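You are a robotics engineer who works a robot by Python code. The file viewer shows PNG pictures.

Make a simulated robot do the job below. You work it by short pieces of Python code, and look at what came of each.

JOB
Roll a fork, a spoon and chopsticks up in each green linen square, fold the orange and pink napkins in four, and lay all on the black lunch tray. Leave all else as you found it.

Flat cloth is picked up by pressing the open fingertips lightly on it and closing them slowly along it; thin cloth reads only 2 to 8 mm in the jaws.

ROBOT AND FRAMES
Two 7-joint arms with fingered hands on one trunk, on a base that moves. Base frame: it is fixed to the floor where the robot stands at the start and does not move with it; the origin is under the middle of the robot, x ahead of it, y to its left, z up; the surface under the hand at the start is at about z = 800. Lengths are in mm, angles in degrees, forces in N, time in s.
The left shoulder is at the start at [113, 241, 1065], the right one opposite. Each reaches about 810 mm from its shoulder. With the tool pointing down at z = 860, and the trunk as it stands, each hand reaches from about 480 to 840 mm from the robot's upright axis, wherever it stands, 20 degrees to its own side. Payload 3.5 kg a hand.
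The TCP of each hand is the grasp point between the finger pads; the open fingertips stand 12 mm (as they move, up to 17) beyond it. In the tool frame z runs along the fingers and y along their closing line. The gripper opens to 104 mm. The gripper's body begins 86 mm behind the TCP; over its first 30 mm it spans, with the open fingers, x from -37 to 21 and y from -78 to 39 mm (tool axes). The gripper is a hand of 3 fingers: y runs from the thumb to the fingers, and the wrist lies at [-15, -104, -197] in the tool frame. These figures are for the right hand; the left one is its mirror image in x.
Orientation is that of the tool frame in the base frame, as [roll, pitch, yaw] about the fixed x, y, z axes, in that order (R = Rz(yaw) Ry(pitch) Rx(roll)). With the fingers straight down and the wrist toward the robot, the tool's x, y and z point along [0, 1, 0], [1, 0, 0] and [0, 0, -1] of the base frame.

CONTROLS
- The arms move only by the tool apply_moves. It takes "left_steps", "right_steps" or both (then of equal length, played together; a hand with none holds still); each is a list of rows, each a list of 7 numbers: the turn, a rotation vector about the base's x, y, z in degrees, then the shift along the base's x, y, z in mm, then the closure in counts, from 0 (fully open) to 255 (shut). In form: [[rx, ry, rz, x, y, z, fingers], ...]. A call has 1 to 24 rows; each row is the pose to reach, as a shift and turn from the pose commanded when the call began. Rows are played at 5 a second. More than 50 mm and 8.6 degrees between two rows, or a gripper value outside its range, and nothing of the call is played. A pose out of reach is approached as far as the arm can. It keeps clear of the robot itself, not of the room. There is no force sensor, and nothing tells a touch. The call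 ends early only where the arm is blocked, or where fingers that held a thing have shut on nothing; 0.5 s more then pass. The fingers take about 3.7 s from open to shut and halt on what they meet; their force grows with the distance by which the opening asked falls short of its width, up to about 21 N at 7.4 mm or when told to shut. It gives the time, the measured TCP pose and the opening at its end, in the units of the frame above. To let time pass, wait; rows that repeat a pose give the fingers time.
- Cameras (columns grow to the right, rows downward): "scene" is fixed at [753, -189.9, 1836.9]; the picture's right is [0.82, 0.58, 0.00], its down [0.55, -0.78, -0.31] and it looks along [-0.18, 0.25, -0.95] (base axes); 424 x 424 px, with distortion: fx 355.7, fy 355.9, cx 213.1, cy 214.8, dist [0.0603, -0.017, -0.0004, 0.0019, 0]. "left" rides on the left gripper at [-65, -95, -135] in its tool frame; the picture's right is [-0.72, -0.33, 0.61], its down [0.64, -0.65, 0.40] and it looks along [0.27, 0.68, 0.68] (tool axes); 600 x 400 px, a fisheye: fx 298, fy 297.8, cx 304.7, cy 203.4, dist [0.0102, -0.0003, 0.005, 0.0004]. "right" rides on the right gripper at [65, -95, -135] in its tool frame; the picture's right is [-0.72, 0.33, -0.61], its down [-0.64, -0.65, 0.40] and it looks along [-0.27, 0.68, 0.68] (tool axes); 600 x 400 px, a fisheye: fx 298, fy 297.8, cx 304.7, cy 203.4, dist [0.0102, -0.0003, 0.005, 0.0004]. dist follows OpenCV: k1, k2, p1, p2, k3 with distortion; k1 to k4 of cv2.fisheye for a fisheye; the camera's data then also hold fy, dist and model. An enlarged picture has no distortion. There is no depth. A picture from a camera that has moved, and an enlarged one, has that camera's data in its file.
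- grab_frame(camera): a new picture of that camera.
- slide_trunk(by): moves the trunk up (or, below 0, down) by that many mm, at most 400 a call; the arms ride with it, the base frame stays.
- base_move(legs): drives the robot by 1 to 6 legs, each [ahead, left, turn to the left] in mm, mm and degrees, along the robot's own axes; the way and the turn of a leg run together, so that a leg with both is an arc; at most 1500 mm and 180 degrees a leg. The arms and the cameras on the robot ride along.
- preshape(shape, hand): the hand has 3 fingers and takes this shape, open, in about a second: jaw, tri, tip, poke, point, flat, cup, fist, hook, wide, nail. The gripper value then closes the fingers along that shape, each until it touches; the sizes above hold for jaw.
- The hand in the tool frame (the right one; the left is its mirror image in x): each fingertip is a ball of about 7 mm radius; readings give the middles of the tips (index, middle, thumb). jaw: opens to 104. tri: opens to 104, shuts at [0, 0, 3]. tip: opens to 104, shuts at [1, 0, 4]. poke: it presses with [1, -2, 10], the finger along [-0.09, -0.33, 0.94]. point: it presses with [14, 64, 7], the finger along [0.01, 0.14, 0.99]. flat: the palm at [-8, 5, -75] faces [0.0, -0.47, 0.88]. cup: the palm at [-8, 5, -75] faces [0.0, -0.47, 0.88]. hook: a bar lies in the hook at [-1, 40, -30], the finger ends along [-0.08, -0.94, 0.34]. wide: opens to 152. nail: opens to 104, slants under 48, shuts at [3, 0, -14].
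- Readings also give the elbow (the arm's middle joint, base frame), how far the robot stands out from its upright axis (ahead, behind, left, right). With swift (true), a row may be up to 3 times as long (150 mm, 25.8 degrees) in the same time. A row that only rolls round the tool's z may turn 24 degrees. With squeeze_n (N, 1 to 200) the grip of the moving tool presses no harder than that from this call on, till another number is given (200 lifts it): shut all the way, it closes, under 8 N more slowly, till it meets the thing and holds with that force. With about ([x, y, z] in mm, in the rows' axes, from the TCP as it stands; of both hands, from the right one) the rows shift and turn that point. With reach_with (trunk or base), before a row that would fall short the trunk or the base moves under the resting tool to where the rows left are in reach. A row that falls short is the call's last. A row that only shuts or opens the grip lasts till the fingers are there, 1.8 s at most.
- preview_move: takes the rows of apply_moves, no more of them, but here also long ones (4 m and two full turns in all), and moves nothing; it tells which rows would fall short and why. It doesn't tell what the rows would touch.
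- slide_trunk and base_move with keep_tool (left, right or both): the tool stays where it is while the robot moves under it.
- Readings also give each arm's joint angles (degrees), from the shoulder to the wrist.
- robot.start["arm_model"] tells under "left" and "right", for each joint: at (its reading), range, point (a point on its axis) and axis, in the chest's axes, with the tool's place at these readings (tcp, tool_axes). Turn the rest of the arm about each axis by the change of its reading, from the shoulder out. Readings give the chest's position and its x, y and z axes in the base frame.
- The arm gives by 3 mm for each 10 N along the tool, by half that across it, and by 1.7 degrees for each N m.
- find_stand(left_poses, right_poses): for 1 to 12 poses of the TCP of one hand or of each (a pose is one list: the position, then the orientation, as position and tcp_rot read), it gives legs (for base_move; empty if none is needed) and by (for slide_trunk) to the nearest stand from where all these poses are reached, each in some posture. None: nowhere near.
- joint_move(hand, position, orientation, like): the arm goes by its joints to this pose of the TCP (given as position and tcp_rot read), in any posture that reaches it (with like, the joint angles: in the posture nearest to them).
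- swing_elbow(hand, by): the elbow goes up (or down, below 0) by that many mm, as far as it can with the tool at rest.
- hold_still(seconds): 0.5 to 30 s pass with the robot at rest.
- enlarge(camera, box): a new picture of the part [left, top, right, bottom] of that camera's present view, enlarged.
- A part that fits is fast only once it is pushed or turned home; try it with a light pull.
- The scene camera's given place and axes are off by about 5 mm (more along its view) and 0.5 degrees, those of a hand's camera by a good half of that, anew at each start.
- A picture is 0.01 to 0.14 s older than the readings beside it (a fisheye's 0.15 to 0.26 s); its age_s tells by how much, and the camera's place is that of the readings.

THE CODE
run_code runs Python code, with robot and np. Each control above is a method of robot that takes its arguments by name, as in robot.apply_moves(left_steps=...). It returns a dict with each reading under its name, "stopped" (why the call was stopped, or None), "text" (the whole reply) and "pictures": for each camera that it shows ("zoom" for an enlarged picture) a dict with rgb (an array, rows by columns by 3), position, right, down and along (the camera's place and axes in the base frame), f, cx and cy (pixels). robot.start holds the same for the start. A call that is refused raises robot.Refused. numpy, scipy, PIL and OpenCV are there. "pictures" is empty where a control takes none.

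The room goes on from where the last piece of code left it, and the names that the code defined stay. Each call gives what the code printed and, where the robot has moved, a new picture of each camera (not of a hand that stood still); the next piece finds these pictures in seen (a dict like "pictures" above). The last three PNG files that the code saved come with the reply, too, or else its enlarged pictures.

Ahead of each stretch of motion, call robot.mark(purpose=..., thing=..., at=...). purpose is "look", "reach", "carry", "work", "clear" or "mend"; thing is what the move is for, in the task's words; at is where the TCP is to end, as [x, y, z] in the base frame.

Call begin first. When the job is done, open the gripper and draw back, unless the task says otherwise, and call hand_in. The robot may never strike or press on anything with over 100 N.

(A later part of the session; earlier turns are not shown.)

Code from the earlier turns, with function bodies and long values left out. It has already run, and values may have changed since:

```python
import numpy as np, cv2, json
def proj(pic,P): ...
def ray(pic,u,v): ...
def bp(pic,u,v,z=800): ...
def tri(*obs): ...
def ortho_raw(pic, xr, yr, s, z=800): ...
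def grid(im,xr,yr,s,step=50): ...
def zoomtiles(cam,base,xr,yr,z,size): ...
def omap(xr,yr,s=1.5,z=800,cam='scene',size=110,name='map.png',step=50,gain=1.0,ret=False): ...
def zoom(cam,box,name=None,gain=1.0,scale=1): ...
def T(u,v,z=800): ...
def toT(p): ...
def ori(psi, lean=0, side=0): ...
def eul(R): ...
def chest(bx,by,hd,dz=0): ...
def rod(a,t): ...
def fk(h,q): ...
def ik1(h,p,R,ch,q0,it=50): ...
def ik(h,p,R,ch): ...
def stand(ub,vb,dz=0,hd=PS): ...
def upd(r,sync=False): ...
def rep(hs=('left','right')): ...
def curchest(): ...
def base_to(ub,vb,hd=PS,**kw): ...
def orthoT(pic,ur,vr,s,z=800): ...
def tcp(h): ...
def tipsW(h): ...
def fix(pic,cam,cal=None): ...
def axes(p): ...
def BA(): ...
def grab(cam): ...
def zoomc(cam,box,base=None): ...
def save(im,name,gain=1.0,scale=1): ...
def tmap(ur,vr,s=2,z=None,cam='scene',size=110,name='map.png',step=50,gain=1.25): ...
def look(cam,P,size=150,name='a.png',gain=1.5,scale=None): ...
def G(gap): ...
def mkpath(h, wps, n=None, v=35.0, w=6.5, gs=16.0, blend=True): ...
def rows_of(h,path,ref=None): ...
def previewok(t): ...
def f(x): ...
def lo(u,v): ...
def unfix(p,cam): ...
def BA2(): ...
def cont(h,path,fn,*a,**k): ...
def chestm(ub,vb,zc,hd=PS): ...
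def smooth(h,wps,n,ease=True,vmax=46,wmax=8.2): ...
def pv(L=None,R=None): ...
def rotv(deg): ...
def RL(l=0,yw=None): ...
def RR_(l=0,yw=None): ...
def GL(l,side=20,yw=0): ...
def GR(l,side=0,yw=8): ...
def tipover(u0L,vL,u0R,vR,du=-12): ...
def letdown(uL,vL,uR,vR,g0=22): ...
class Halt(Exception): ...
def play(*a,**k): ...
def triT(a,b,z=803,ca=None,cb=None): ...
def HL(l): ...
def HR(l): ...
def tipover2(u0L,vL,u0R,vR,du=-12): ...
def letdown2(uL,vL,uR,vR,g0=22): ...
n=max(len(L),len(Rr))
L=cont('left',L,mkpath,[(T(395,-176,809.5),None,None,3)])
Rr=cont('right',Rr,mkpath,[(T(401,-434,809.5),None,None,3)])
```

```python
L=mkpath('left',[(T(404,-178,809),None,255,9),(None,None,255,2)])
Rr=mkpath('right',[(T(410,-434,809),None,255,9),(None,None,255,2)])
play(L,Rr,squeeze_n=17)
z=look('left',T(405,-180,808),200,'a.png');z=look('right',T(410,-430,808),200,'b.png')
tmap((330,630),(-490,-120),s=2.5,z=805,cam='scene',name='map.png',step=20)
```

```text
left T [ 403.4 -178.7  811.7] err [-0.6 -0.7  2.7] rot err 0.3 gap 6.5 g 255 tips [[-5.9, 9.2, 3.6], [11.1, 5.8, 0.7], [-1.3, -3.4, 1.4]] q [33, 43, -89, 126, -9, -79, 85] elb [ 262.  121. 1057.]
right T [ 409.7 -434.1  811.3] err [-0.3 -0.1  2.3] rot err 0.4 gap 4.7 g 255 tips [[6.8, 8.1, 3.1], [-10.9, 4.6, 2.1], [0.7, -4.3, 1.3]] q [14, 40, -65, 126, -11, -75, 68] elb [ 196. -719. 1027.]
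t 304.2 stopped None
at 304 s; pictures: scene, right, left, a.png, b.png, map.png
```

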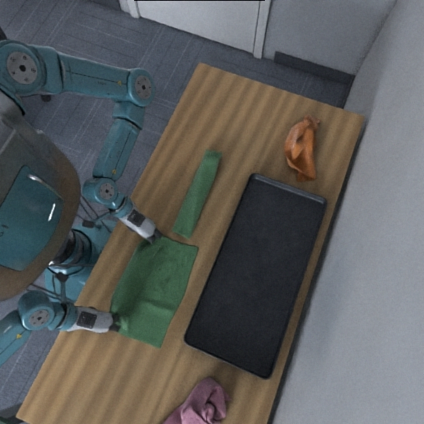

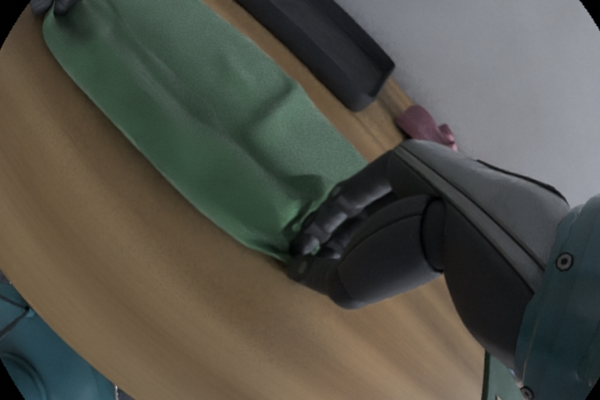

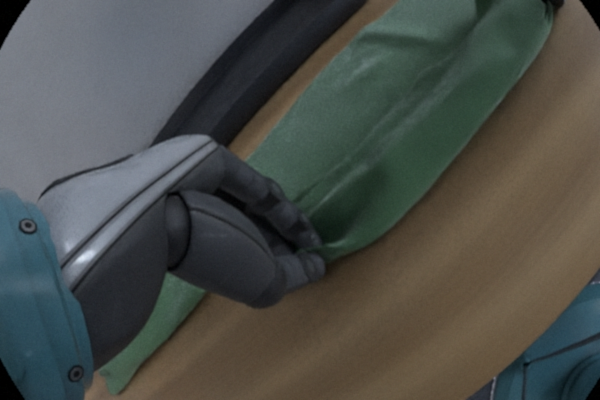

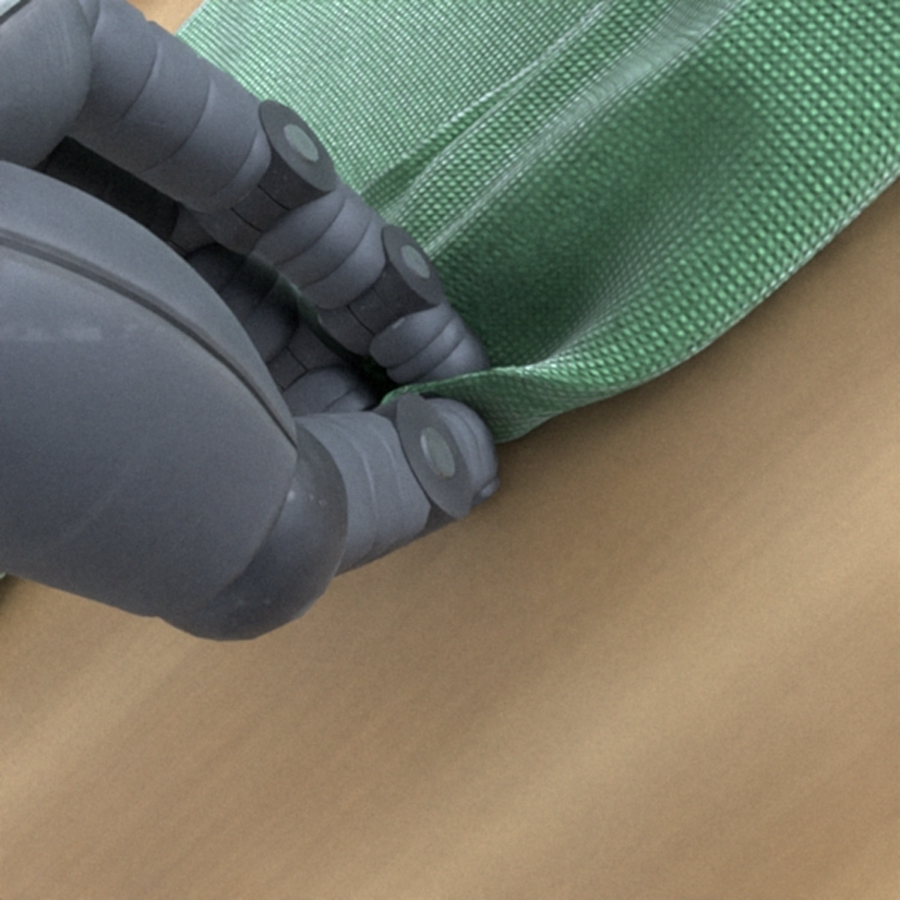

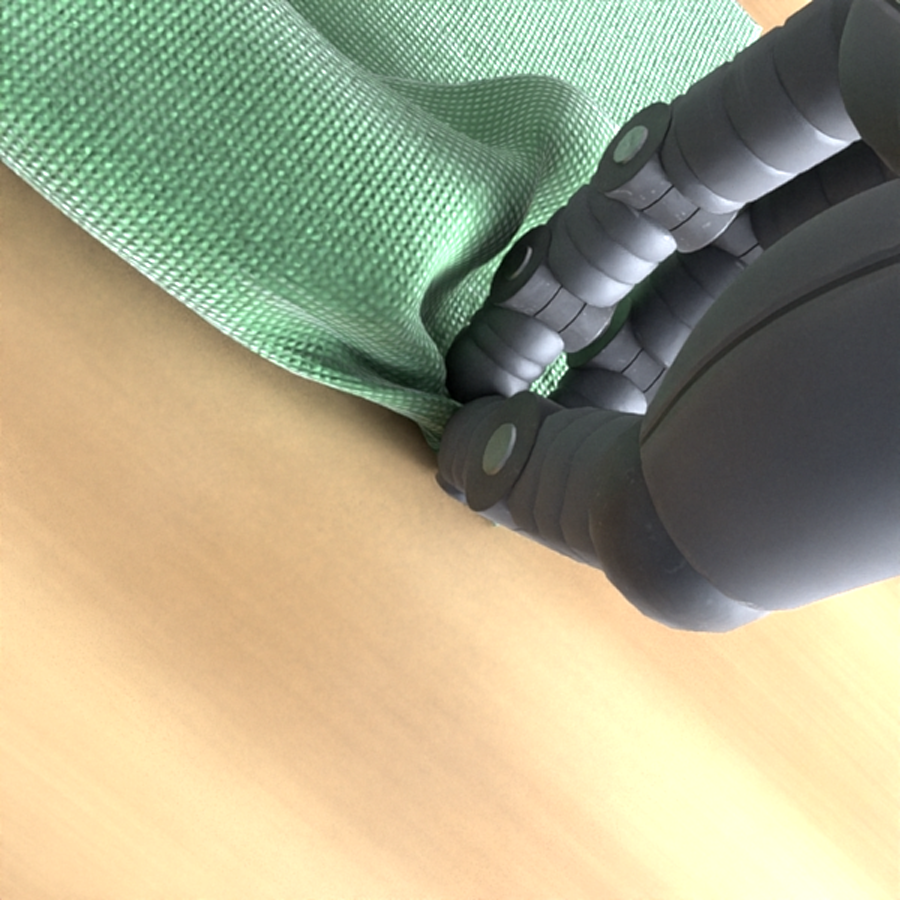

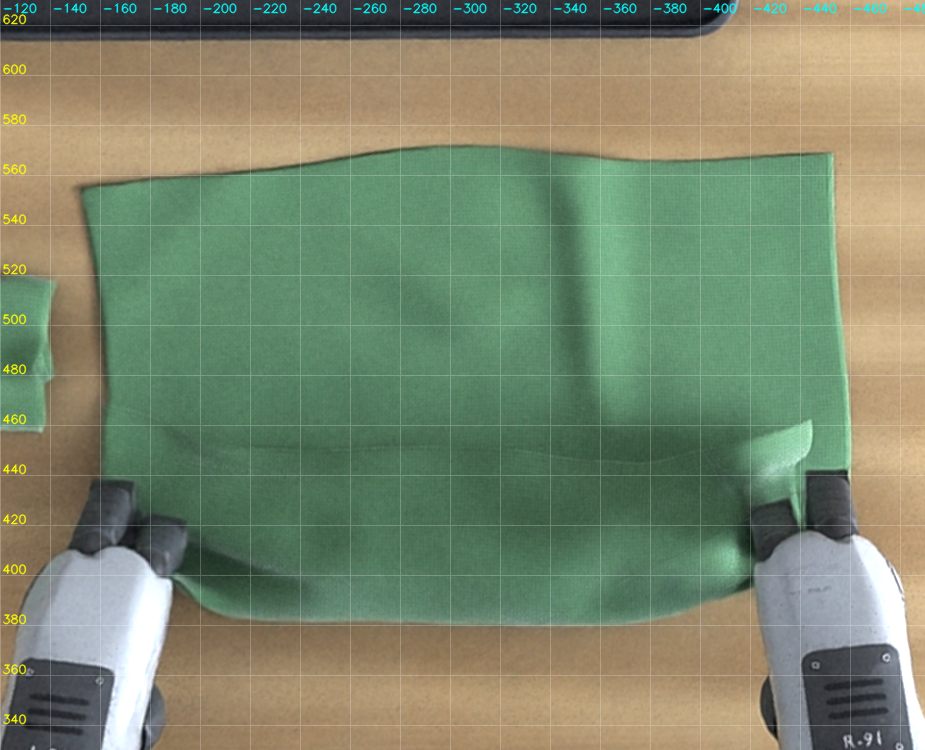

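```python
robot.mark(purpose='work',thing='green linen square',at=T(486,-176,827).tolist())
wp=[(0,823,2),(12,843,14),(42,855,28)]
L=smooth('left',[(T(404+u,-176,z),RL(l,6),None) for u,z,l in wp],10)
Rr=smooth('right',[(T(409+u,-437,z),RR_(l,6),None) for u,z,l in wp],10)
play(L,Rr)
z=look('left',T(445,-300,815),330,'a.png');z=look('right',T(445,-300,815),330,'b.png')
tmap((330,630),(-490,-120),s=2.5,z=805,cam='scene',name='map.png',step=20)
```

```text
left T [ 445.4 -175.9  855.8] err [-0.6  0.1  0.8] rot err 0.3 gap 4.3 g 255 tips [[-6.3, 8.7, 4.2], [10.6, 6.0, 1.7], [-0.4, -4.3, 1.4]] q [50, 38, -75, 113, 46, -83, 65] elb [ 331.  103. 1097.]
right T [ 450.4 -436.8  855.5] err [-0.6  0.2  0.5] rot err 0.2 gap 1.1 g 255 tips [[7.6, 7.8, 4.3], [-11.1, 4.4, 1.7], [1.4, -4.5, 2.1]] q [34, 33, -54, 112, 38, -93, 52] elb [ 289. -688. 1045.]
t 306.7 stopped None
at 307 s; pictures: scene, right, left, a.png, b.png, map.png
```

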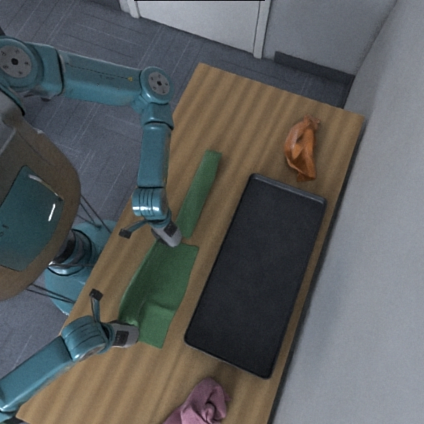

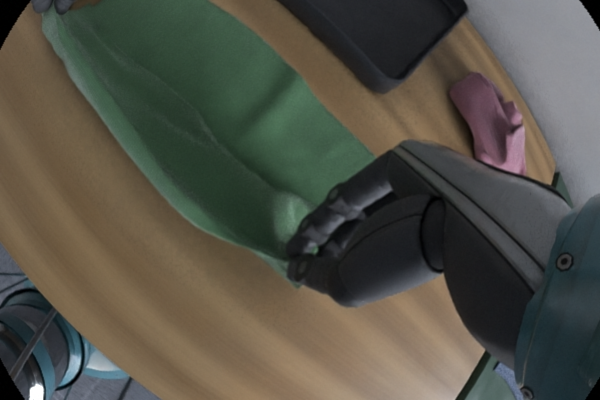

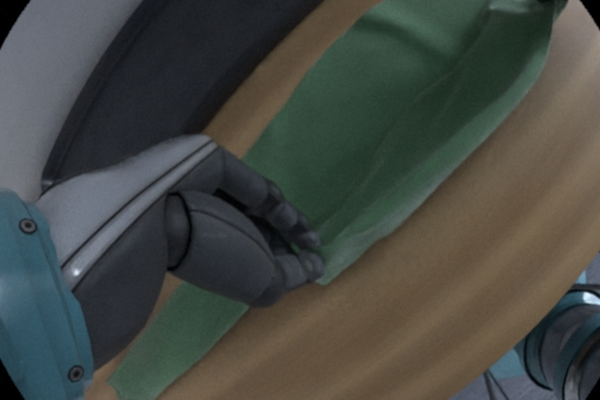

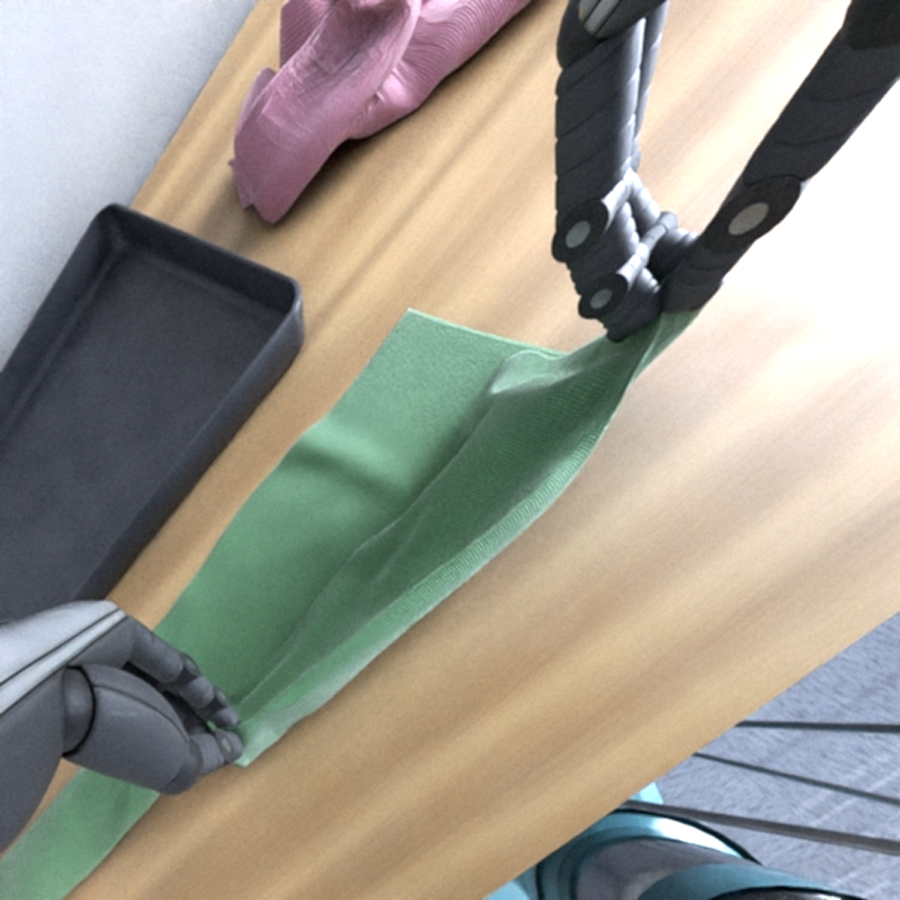

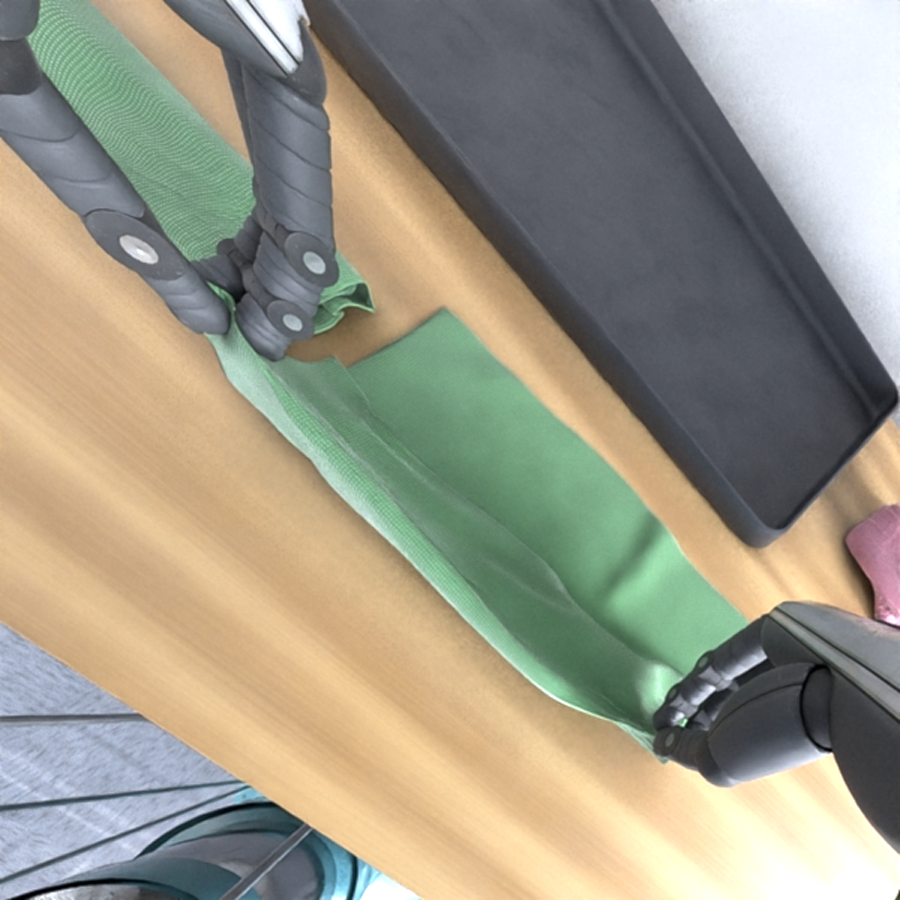

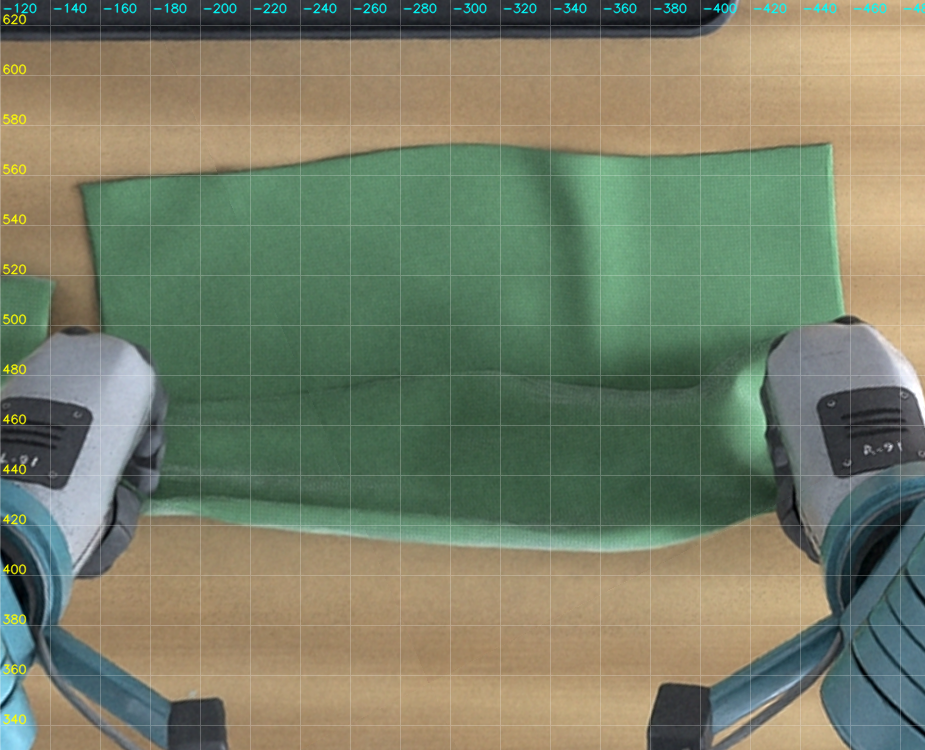

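```python
wp=[(66,850,36),(83,838,42),(89,828,44)]
L=smooth('left',[(T(404+u,-178,z),RL(l,6),None) for u,z,l in wp],8)
Rr=smooth('right',[(T(409+u,-434,z),RR_(l,6),None) for u,z,l in wp],8)
play(L,Rr)
z=look('left',T(475,-300,815),330,'a.png');z=look('right',T(475,-300,815),330,'b.png')
tmap((380,630),(-490,-120),s=2.5,z=805,cam='scene',name='map.png',step=20)
```

```text
left T [ 493.1 -177.8  828.2] err [0.1 0.2 0.2] rot err 0.2 gap 4.3 g 255 tips [[-6.3, 8.7, 4.2], [10.6, 6.0, 1.7], [-0.4, -4.3, 1.4]] q [55, 26, -73, 81, 64, -84, 46] elb [ 367.   47. 1095.]
right T [ 497.7 -433.7  828.4] err [-0.3  0.3  0.4] rot err 0.3 gap 1.1 g 255 tips [[7.6, 7.8, 4.3], [-11.1, 4.4, 1.7], [1.3, -4.0, 0.5]] q [44, 21, -53, 80, 49, -94, 38] elb [ 340. -631. 1055.]
t 308.8 stopped None
at 311 s; pictures: scene, right, left, a.png, b.png, map.png
```

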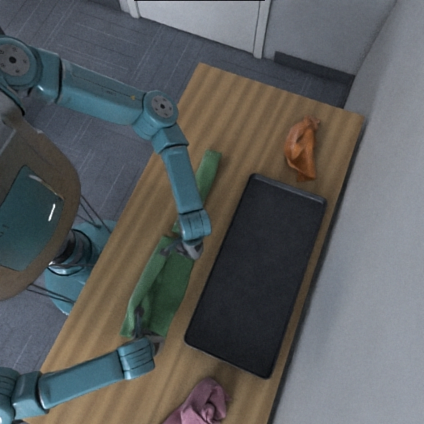

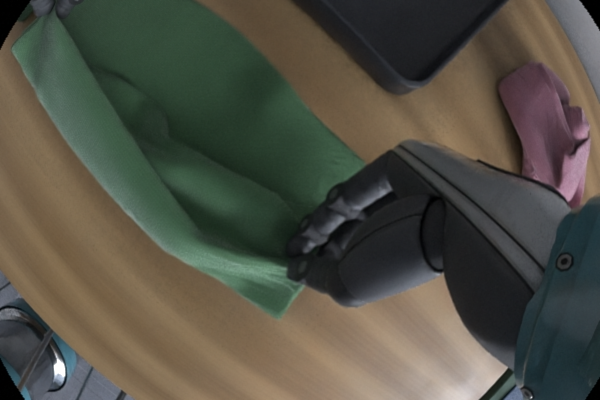

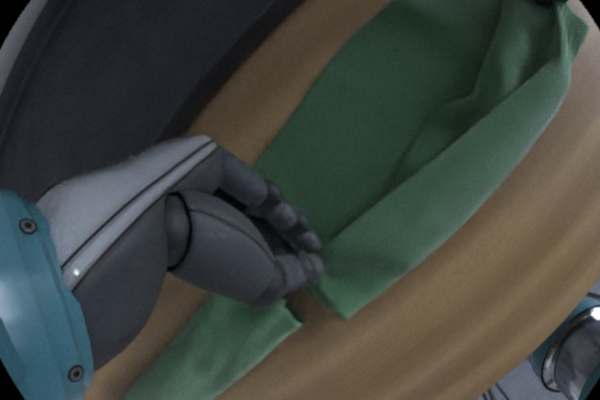

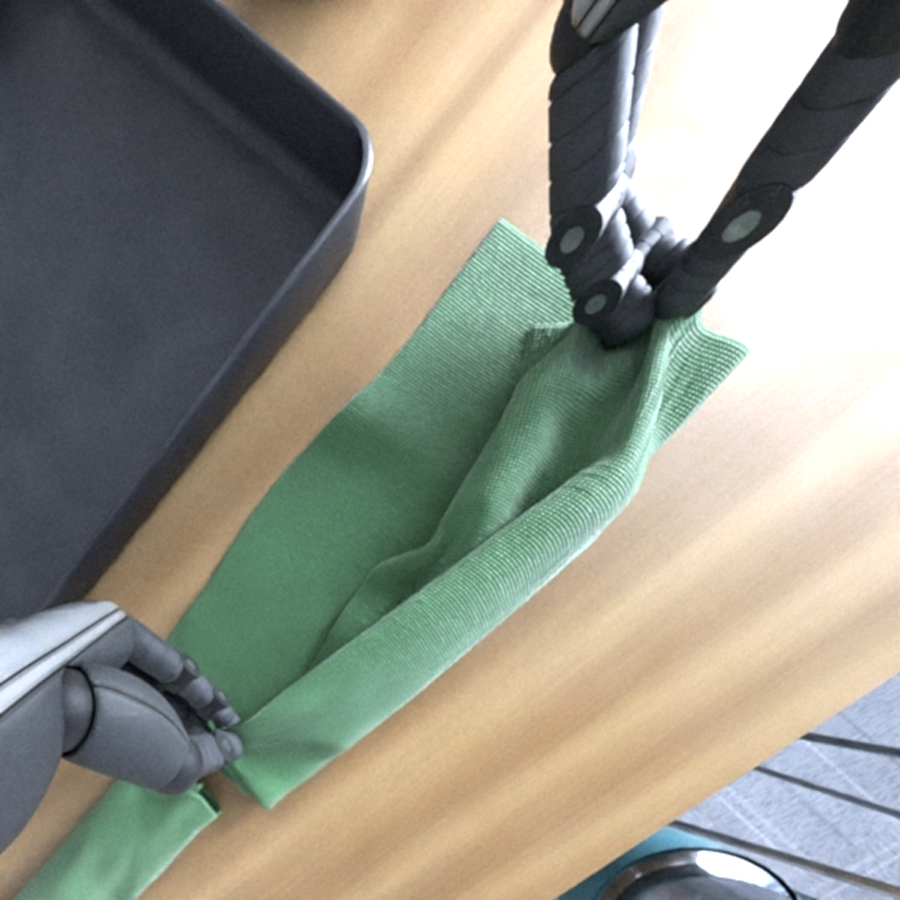

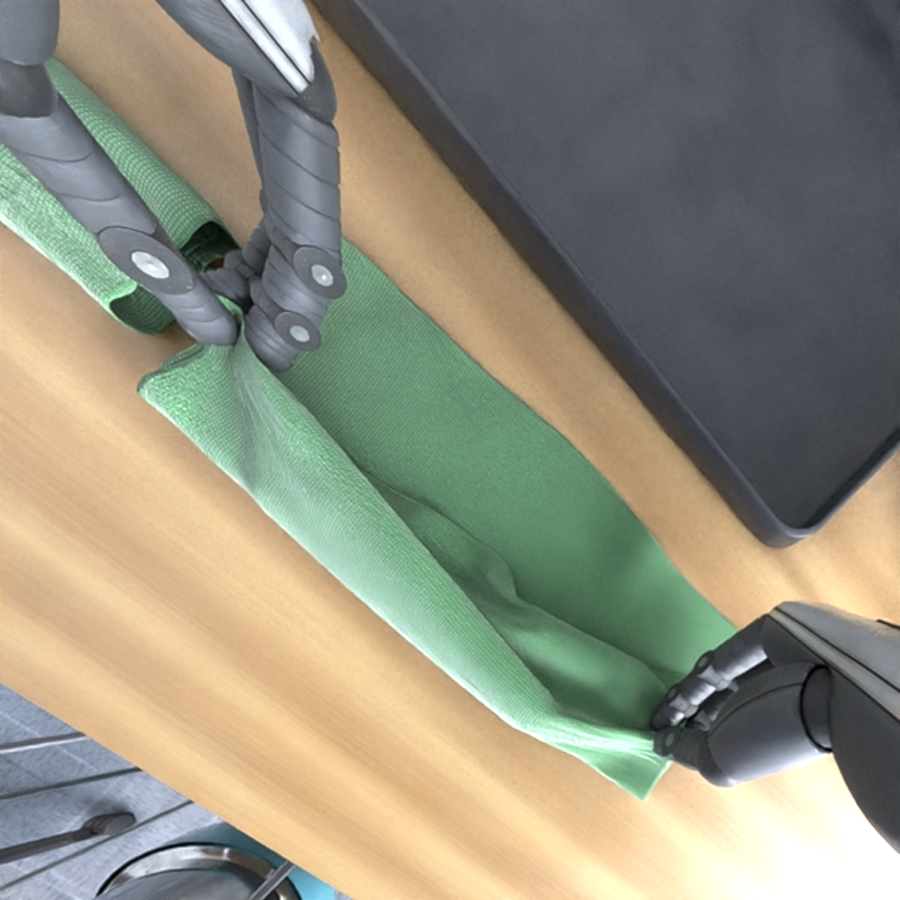

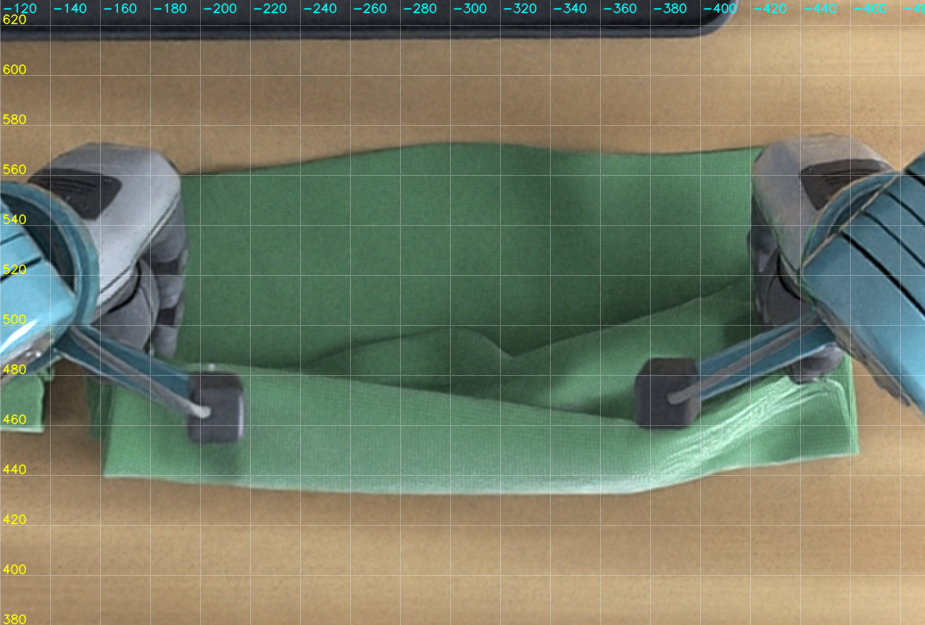

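```python
L=smooth('left',[(T(501,-177,832),RL(45,6),None),(T(510,-177,829),RL(45,6),None)],6)
Rr=smooth('right',[(T(511,-435,838),RR_(45,6),None),(T(527,-435,833),RR_(45,6),None)],6)
play(L,Rr)
z=look('left',T(485,-300,815),330,'a.png');z=look('right',T(485,-300,815),330,'b.png')
tmap((380,630),(-490,-120),s=2.5,z=805,cam='scene',name='map.png',step=20)
```

```text
left T [ 509.8 -177.1  829.4] err [-0.2 -0.1  0.4] rot err 0.2 gap 4.3 g 255 tips [[-6.3, 8.7, 4.2], [10.6, 6.0, 1.7], [-0.4, -4.3, 1.4]] q [56, 24, -72, 75, 65, -84, 42] elb [ 375.   36. 1098.]
right T [ 526.9 -434.5  832.8] err [-0.1  0.5 -0.2] rot err 0.2 gap 1.1 g 255 tips [[7.6, 7.8, 4.3], [-11.1, 4.4, 1.7], [1.3, -4.0, 0.5]] q [48, 18, -52, 70, 50, -94, 33] elb [ 361. -613. 1068.]
t 312.4 stopped None
at 312 s; pictures: scene, right, left, a.png, b.png, map.png
```

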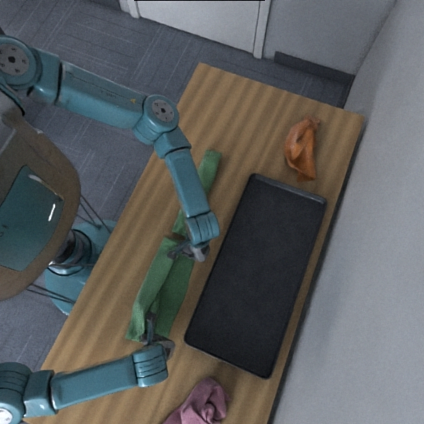

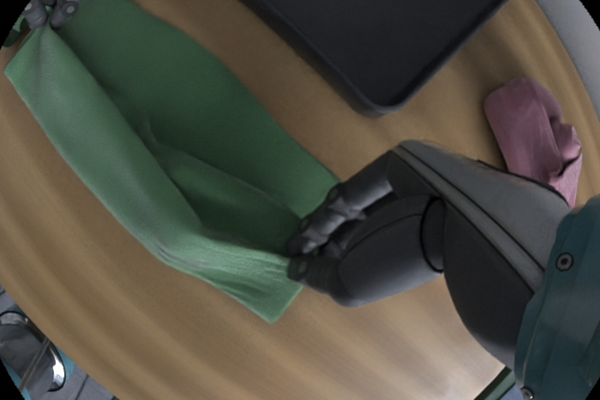

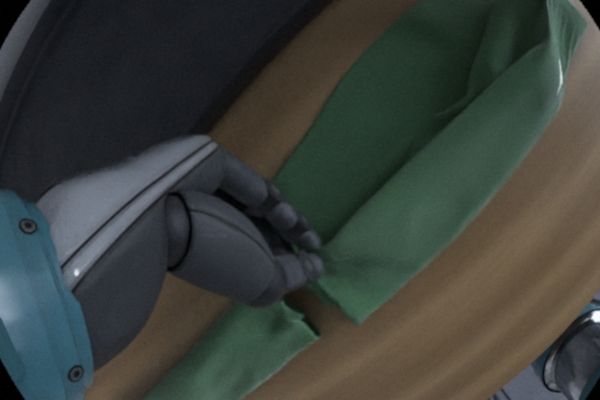

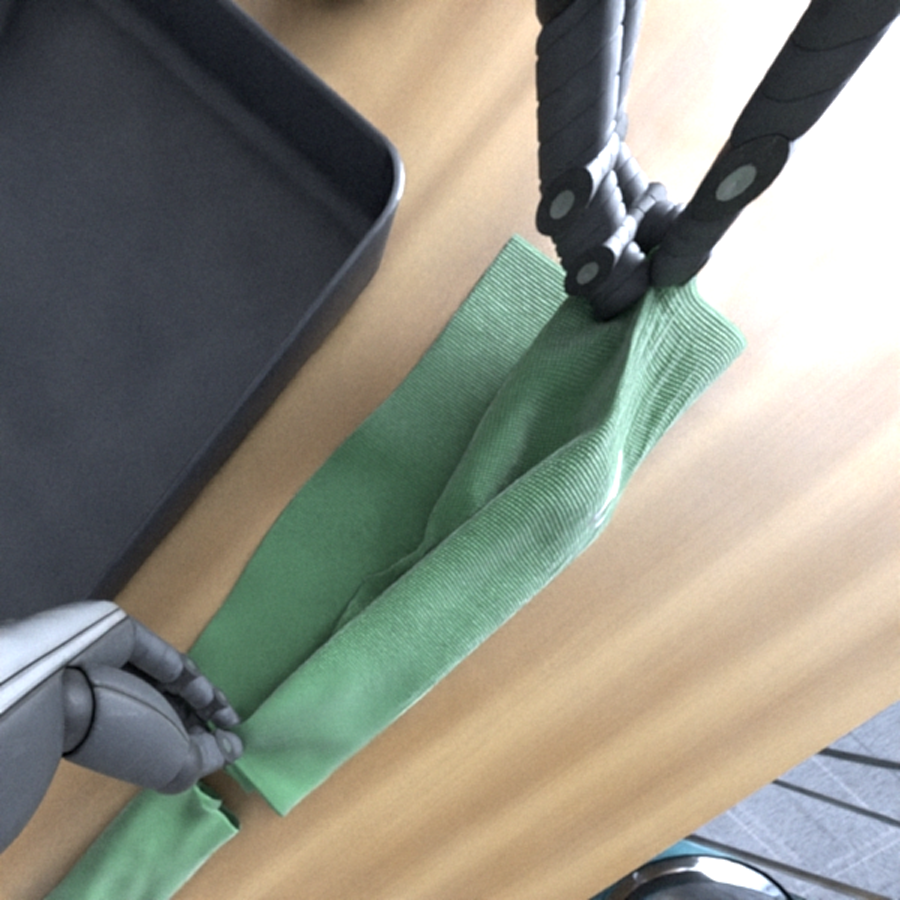

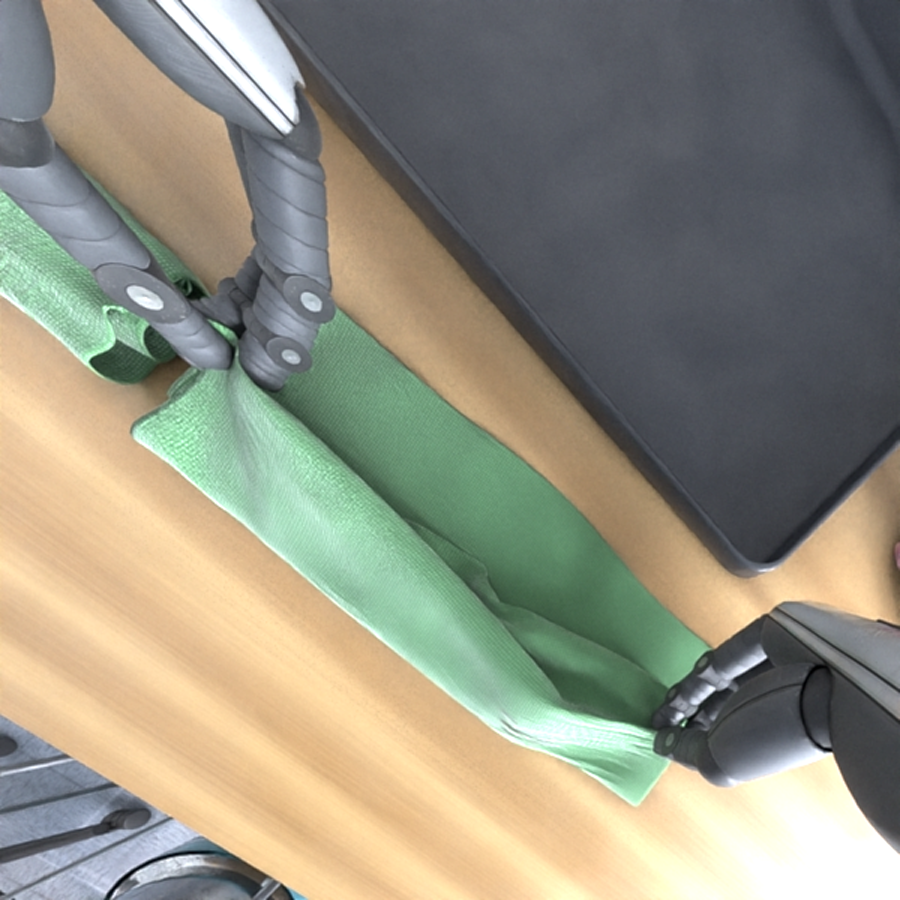

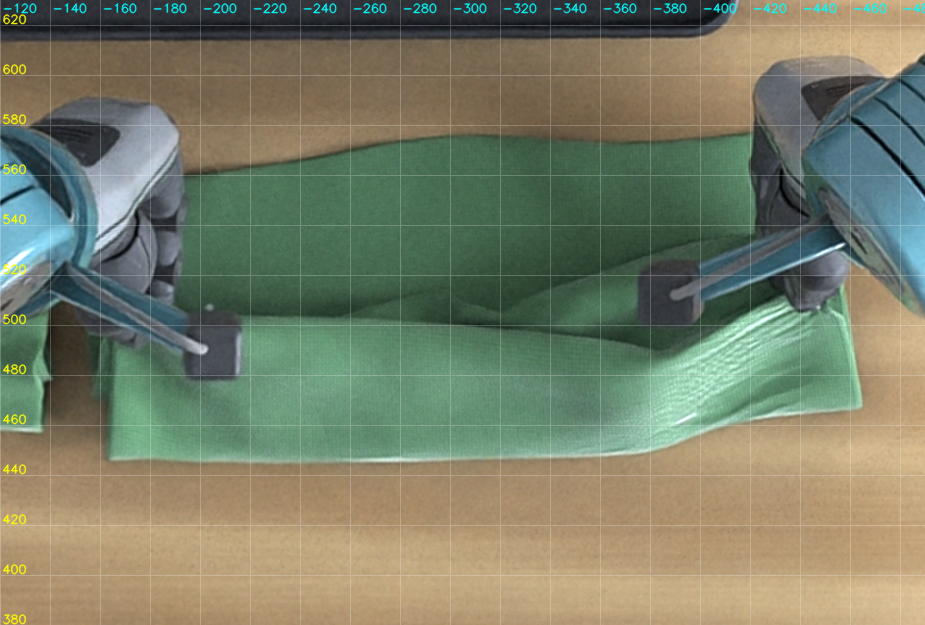

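```python
robot.mark(purpose='clear',thing='green linen square',at=T(505,-180,862).tolist())
L=mkpath('left',[(T(511,-177,824),RL(44,6),None,2),(T(511,-177,828),RL(43,6),G(18),3),(T(516,-176,839),RL(38,6),G(32),3),(T(515,-178,862),RL(24,6),G(42),3)])
Rr=mkpath('right',[(T(531,-436,826),RR_(44,6),None,2),(T(531,-436,830),RR_(43,6),G(18),3),(T(536,-438,842),RR_(38,6),G(32),3),(T(532,-438,866),RR_(24,6),G(42),3)])
play(L,Rr)
z=look('left',T(485,-300,815),330,'a.png');z=look('right',T(485,-300,815),330,'b.png')
tmap((380,630),(-490,-120),s=2.5,z=808,cam='scene',name='map.png',step=20)
```

```text
left T [ 515.  -178.   861.6] err [-0.  -0.  -0.4] rot err 0.3 gap 40.3 g 152 tips [[-5.7, 28.5, 4.0], [11.1, 27.9, 4.0], [0.7, -27.5, 1.8]] q [55, 34, -74, 102, 47, -79, 59] elb [ 354.   86. 1106.]
right T [ 532.2 -437.8  866.5] err [0.2 0.2 0.5] rot err 0.1 gap 41.8 g 152 tips [[5.9, 27.7, 4.3], [-11.4, 27.7, 3.2], [-0.7, -29.2, 3.0]] q [42, 28, -53, 99, 39, -89, 45] elb [ 328. -667. 1061.]
t 315.1 stopped None
at 315 s; pictures: scene, right, left, a.png, b.png, map.png
```

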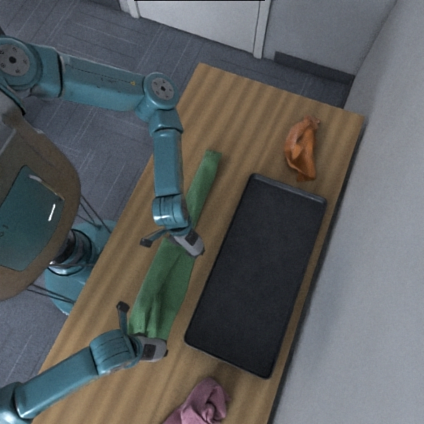

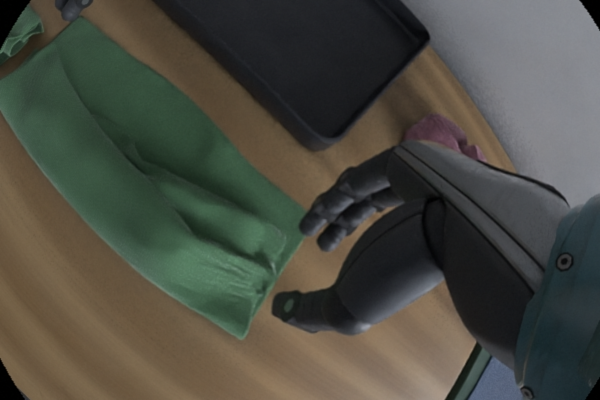

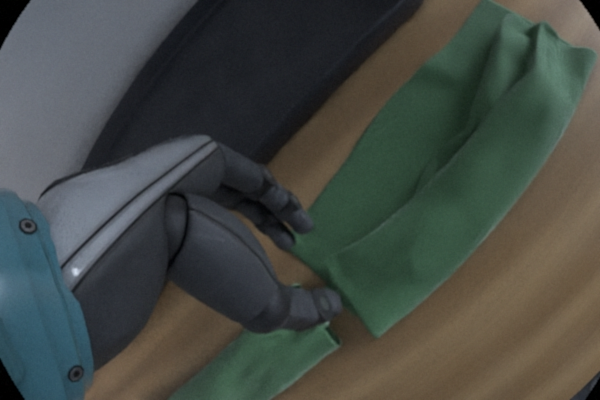

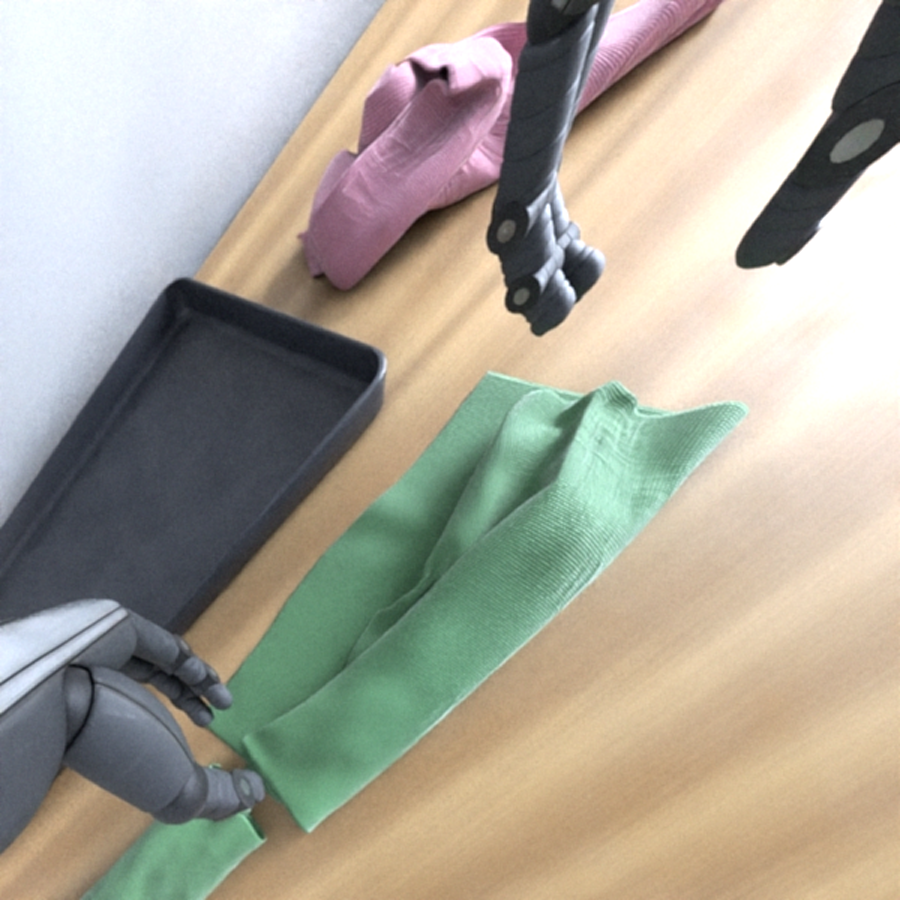

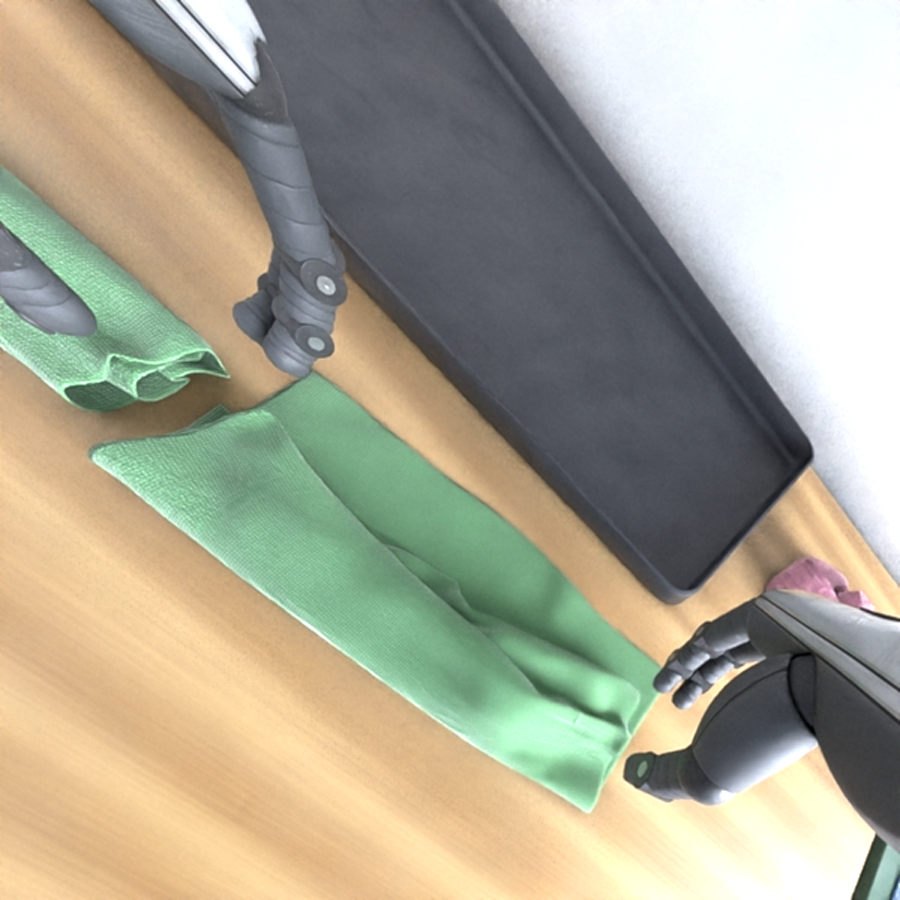

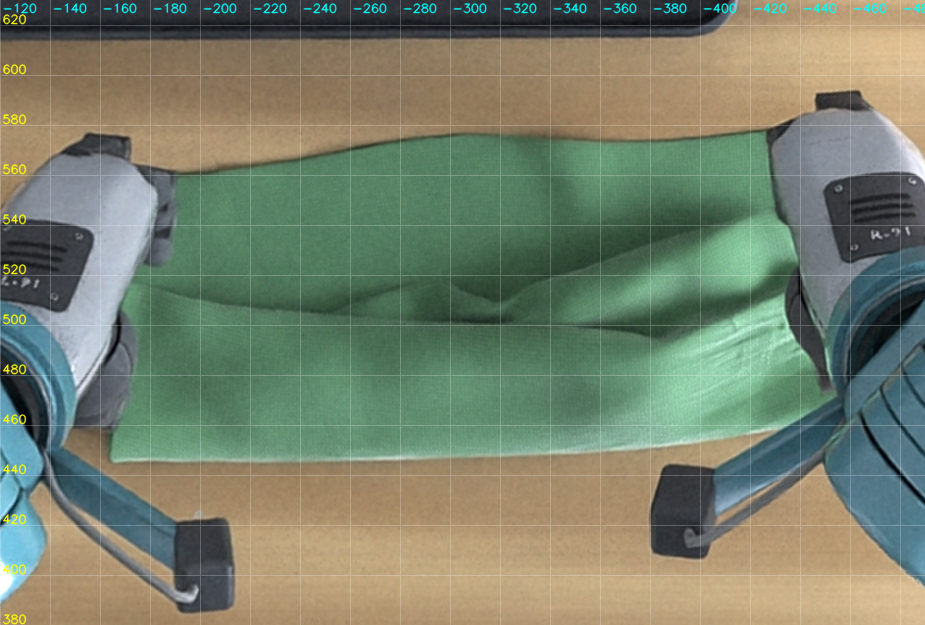

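```python
z=look('right',T(510,-420,812),170,'a.png',gain=1.7);z=look('left',T(510,-400,812),140,'b.png',gain=1.7)
tmap((420,600),(-480,-130),s=3,z=812,cam='right',size=200,name='c.png',step=20)
```

```text
at 315 s; pictures: a.png, b.png, c.png
```

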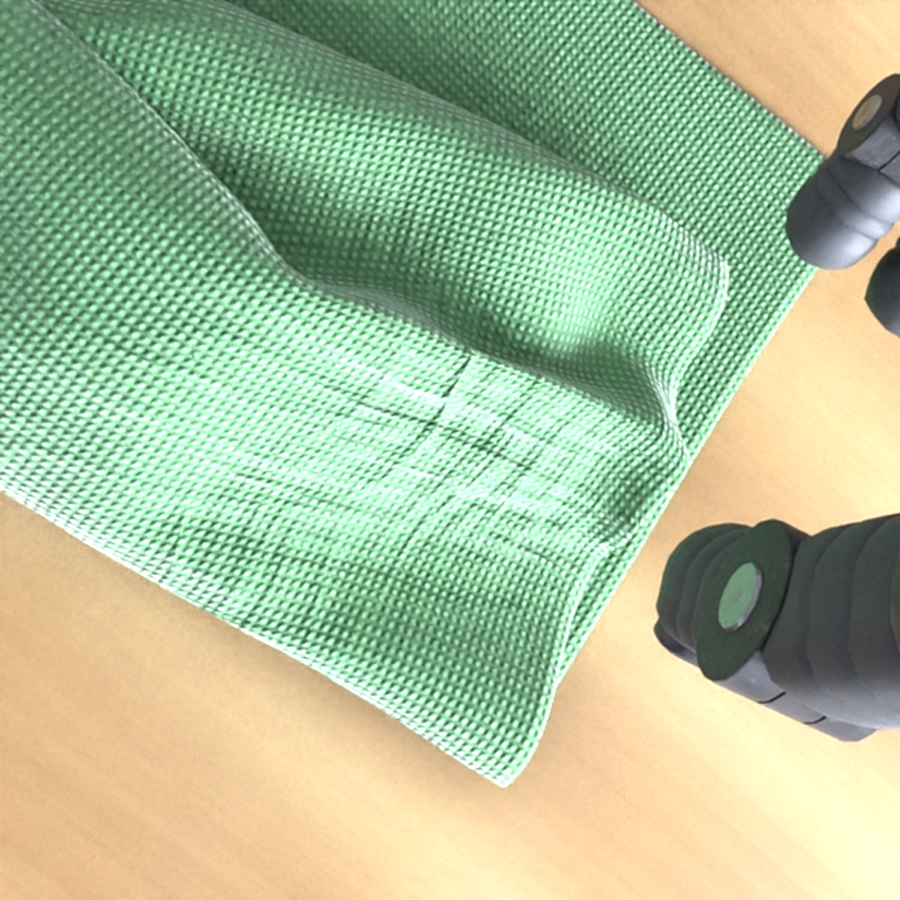

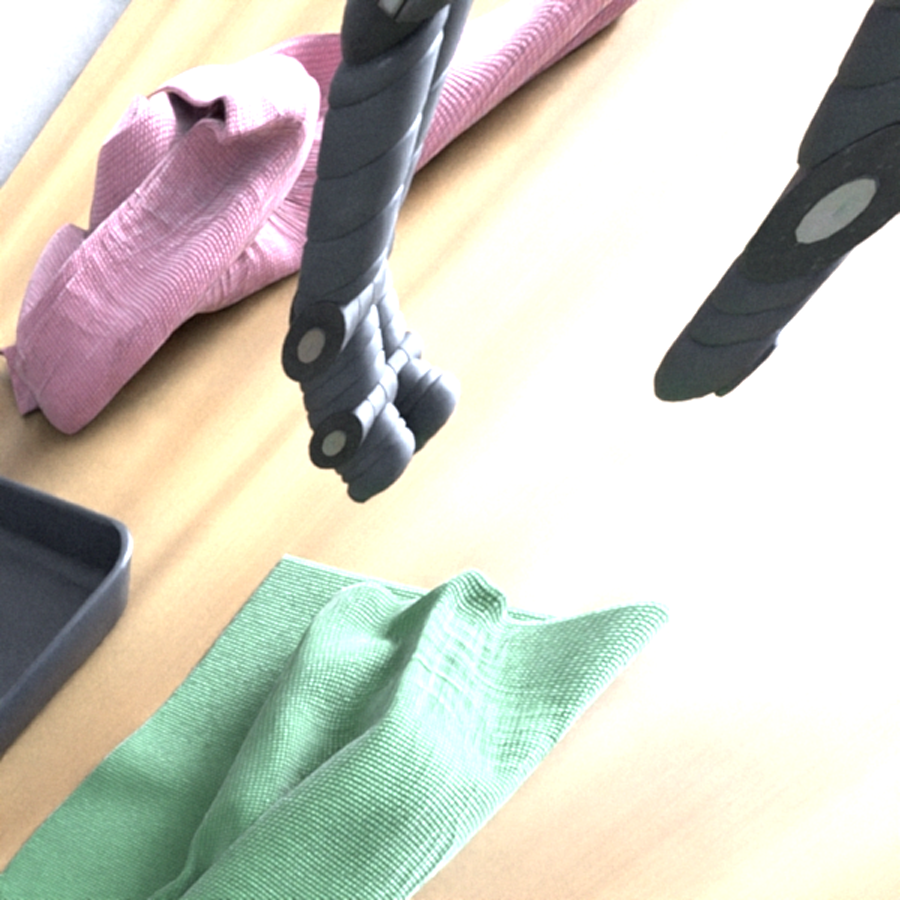

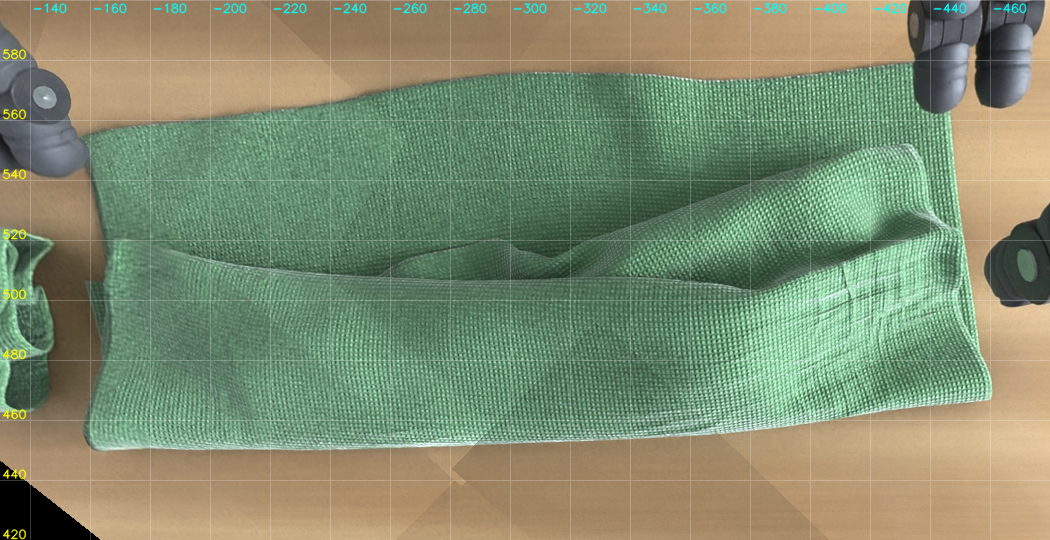

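```python
z=look('right',T(485,-135,812),70,'a.png',gain=1.6);z=look('left',T(485,-145,812),130,'b.png',gain=1.6)
z=look('scene',T(485,-145,812),70,'c.png',gain=1.6)
```

```text
at 315 s; pictures: a.png, b.png, c.png
```

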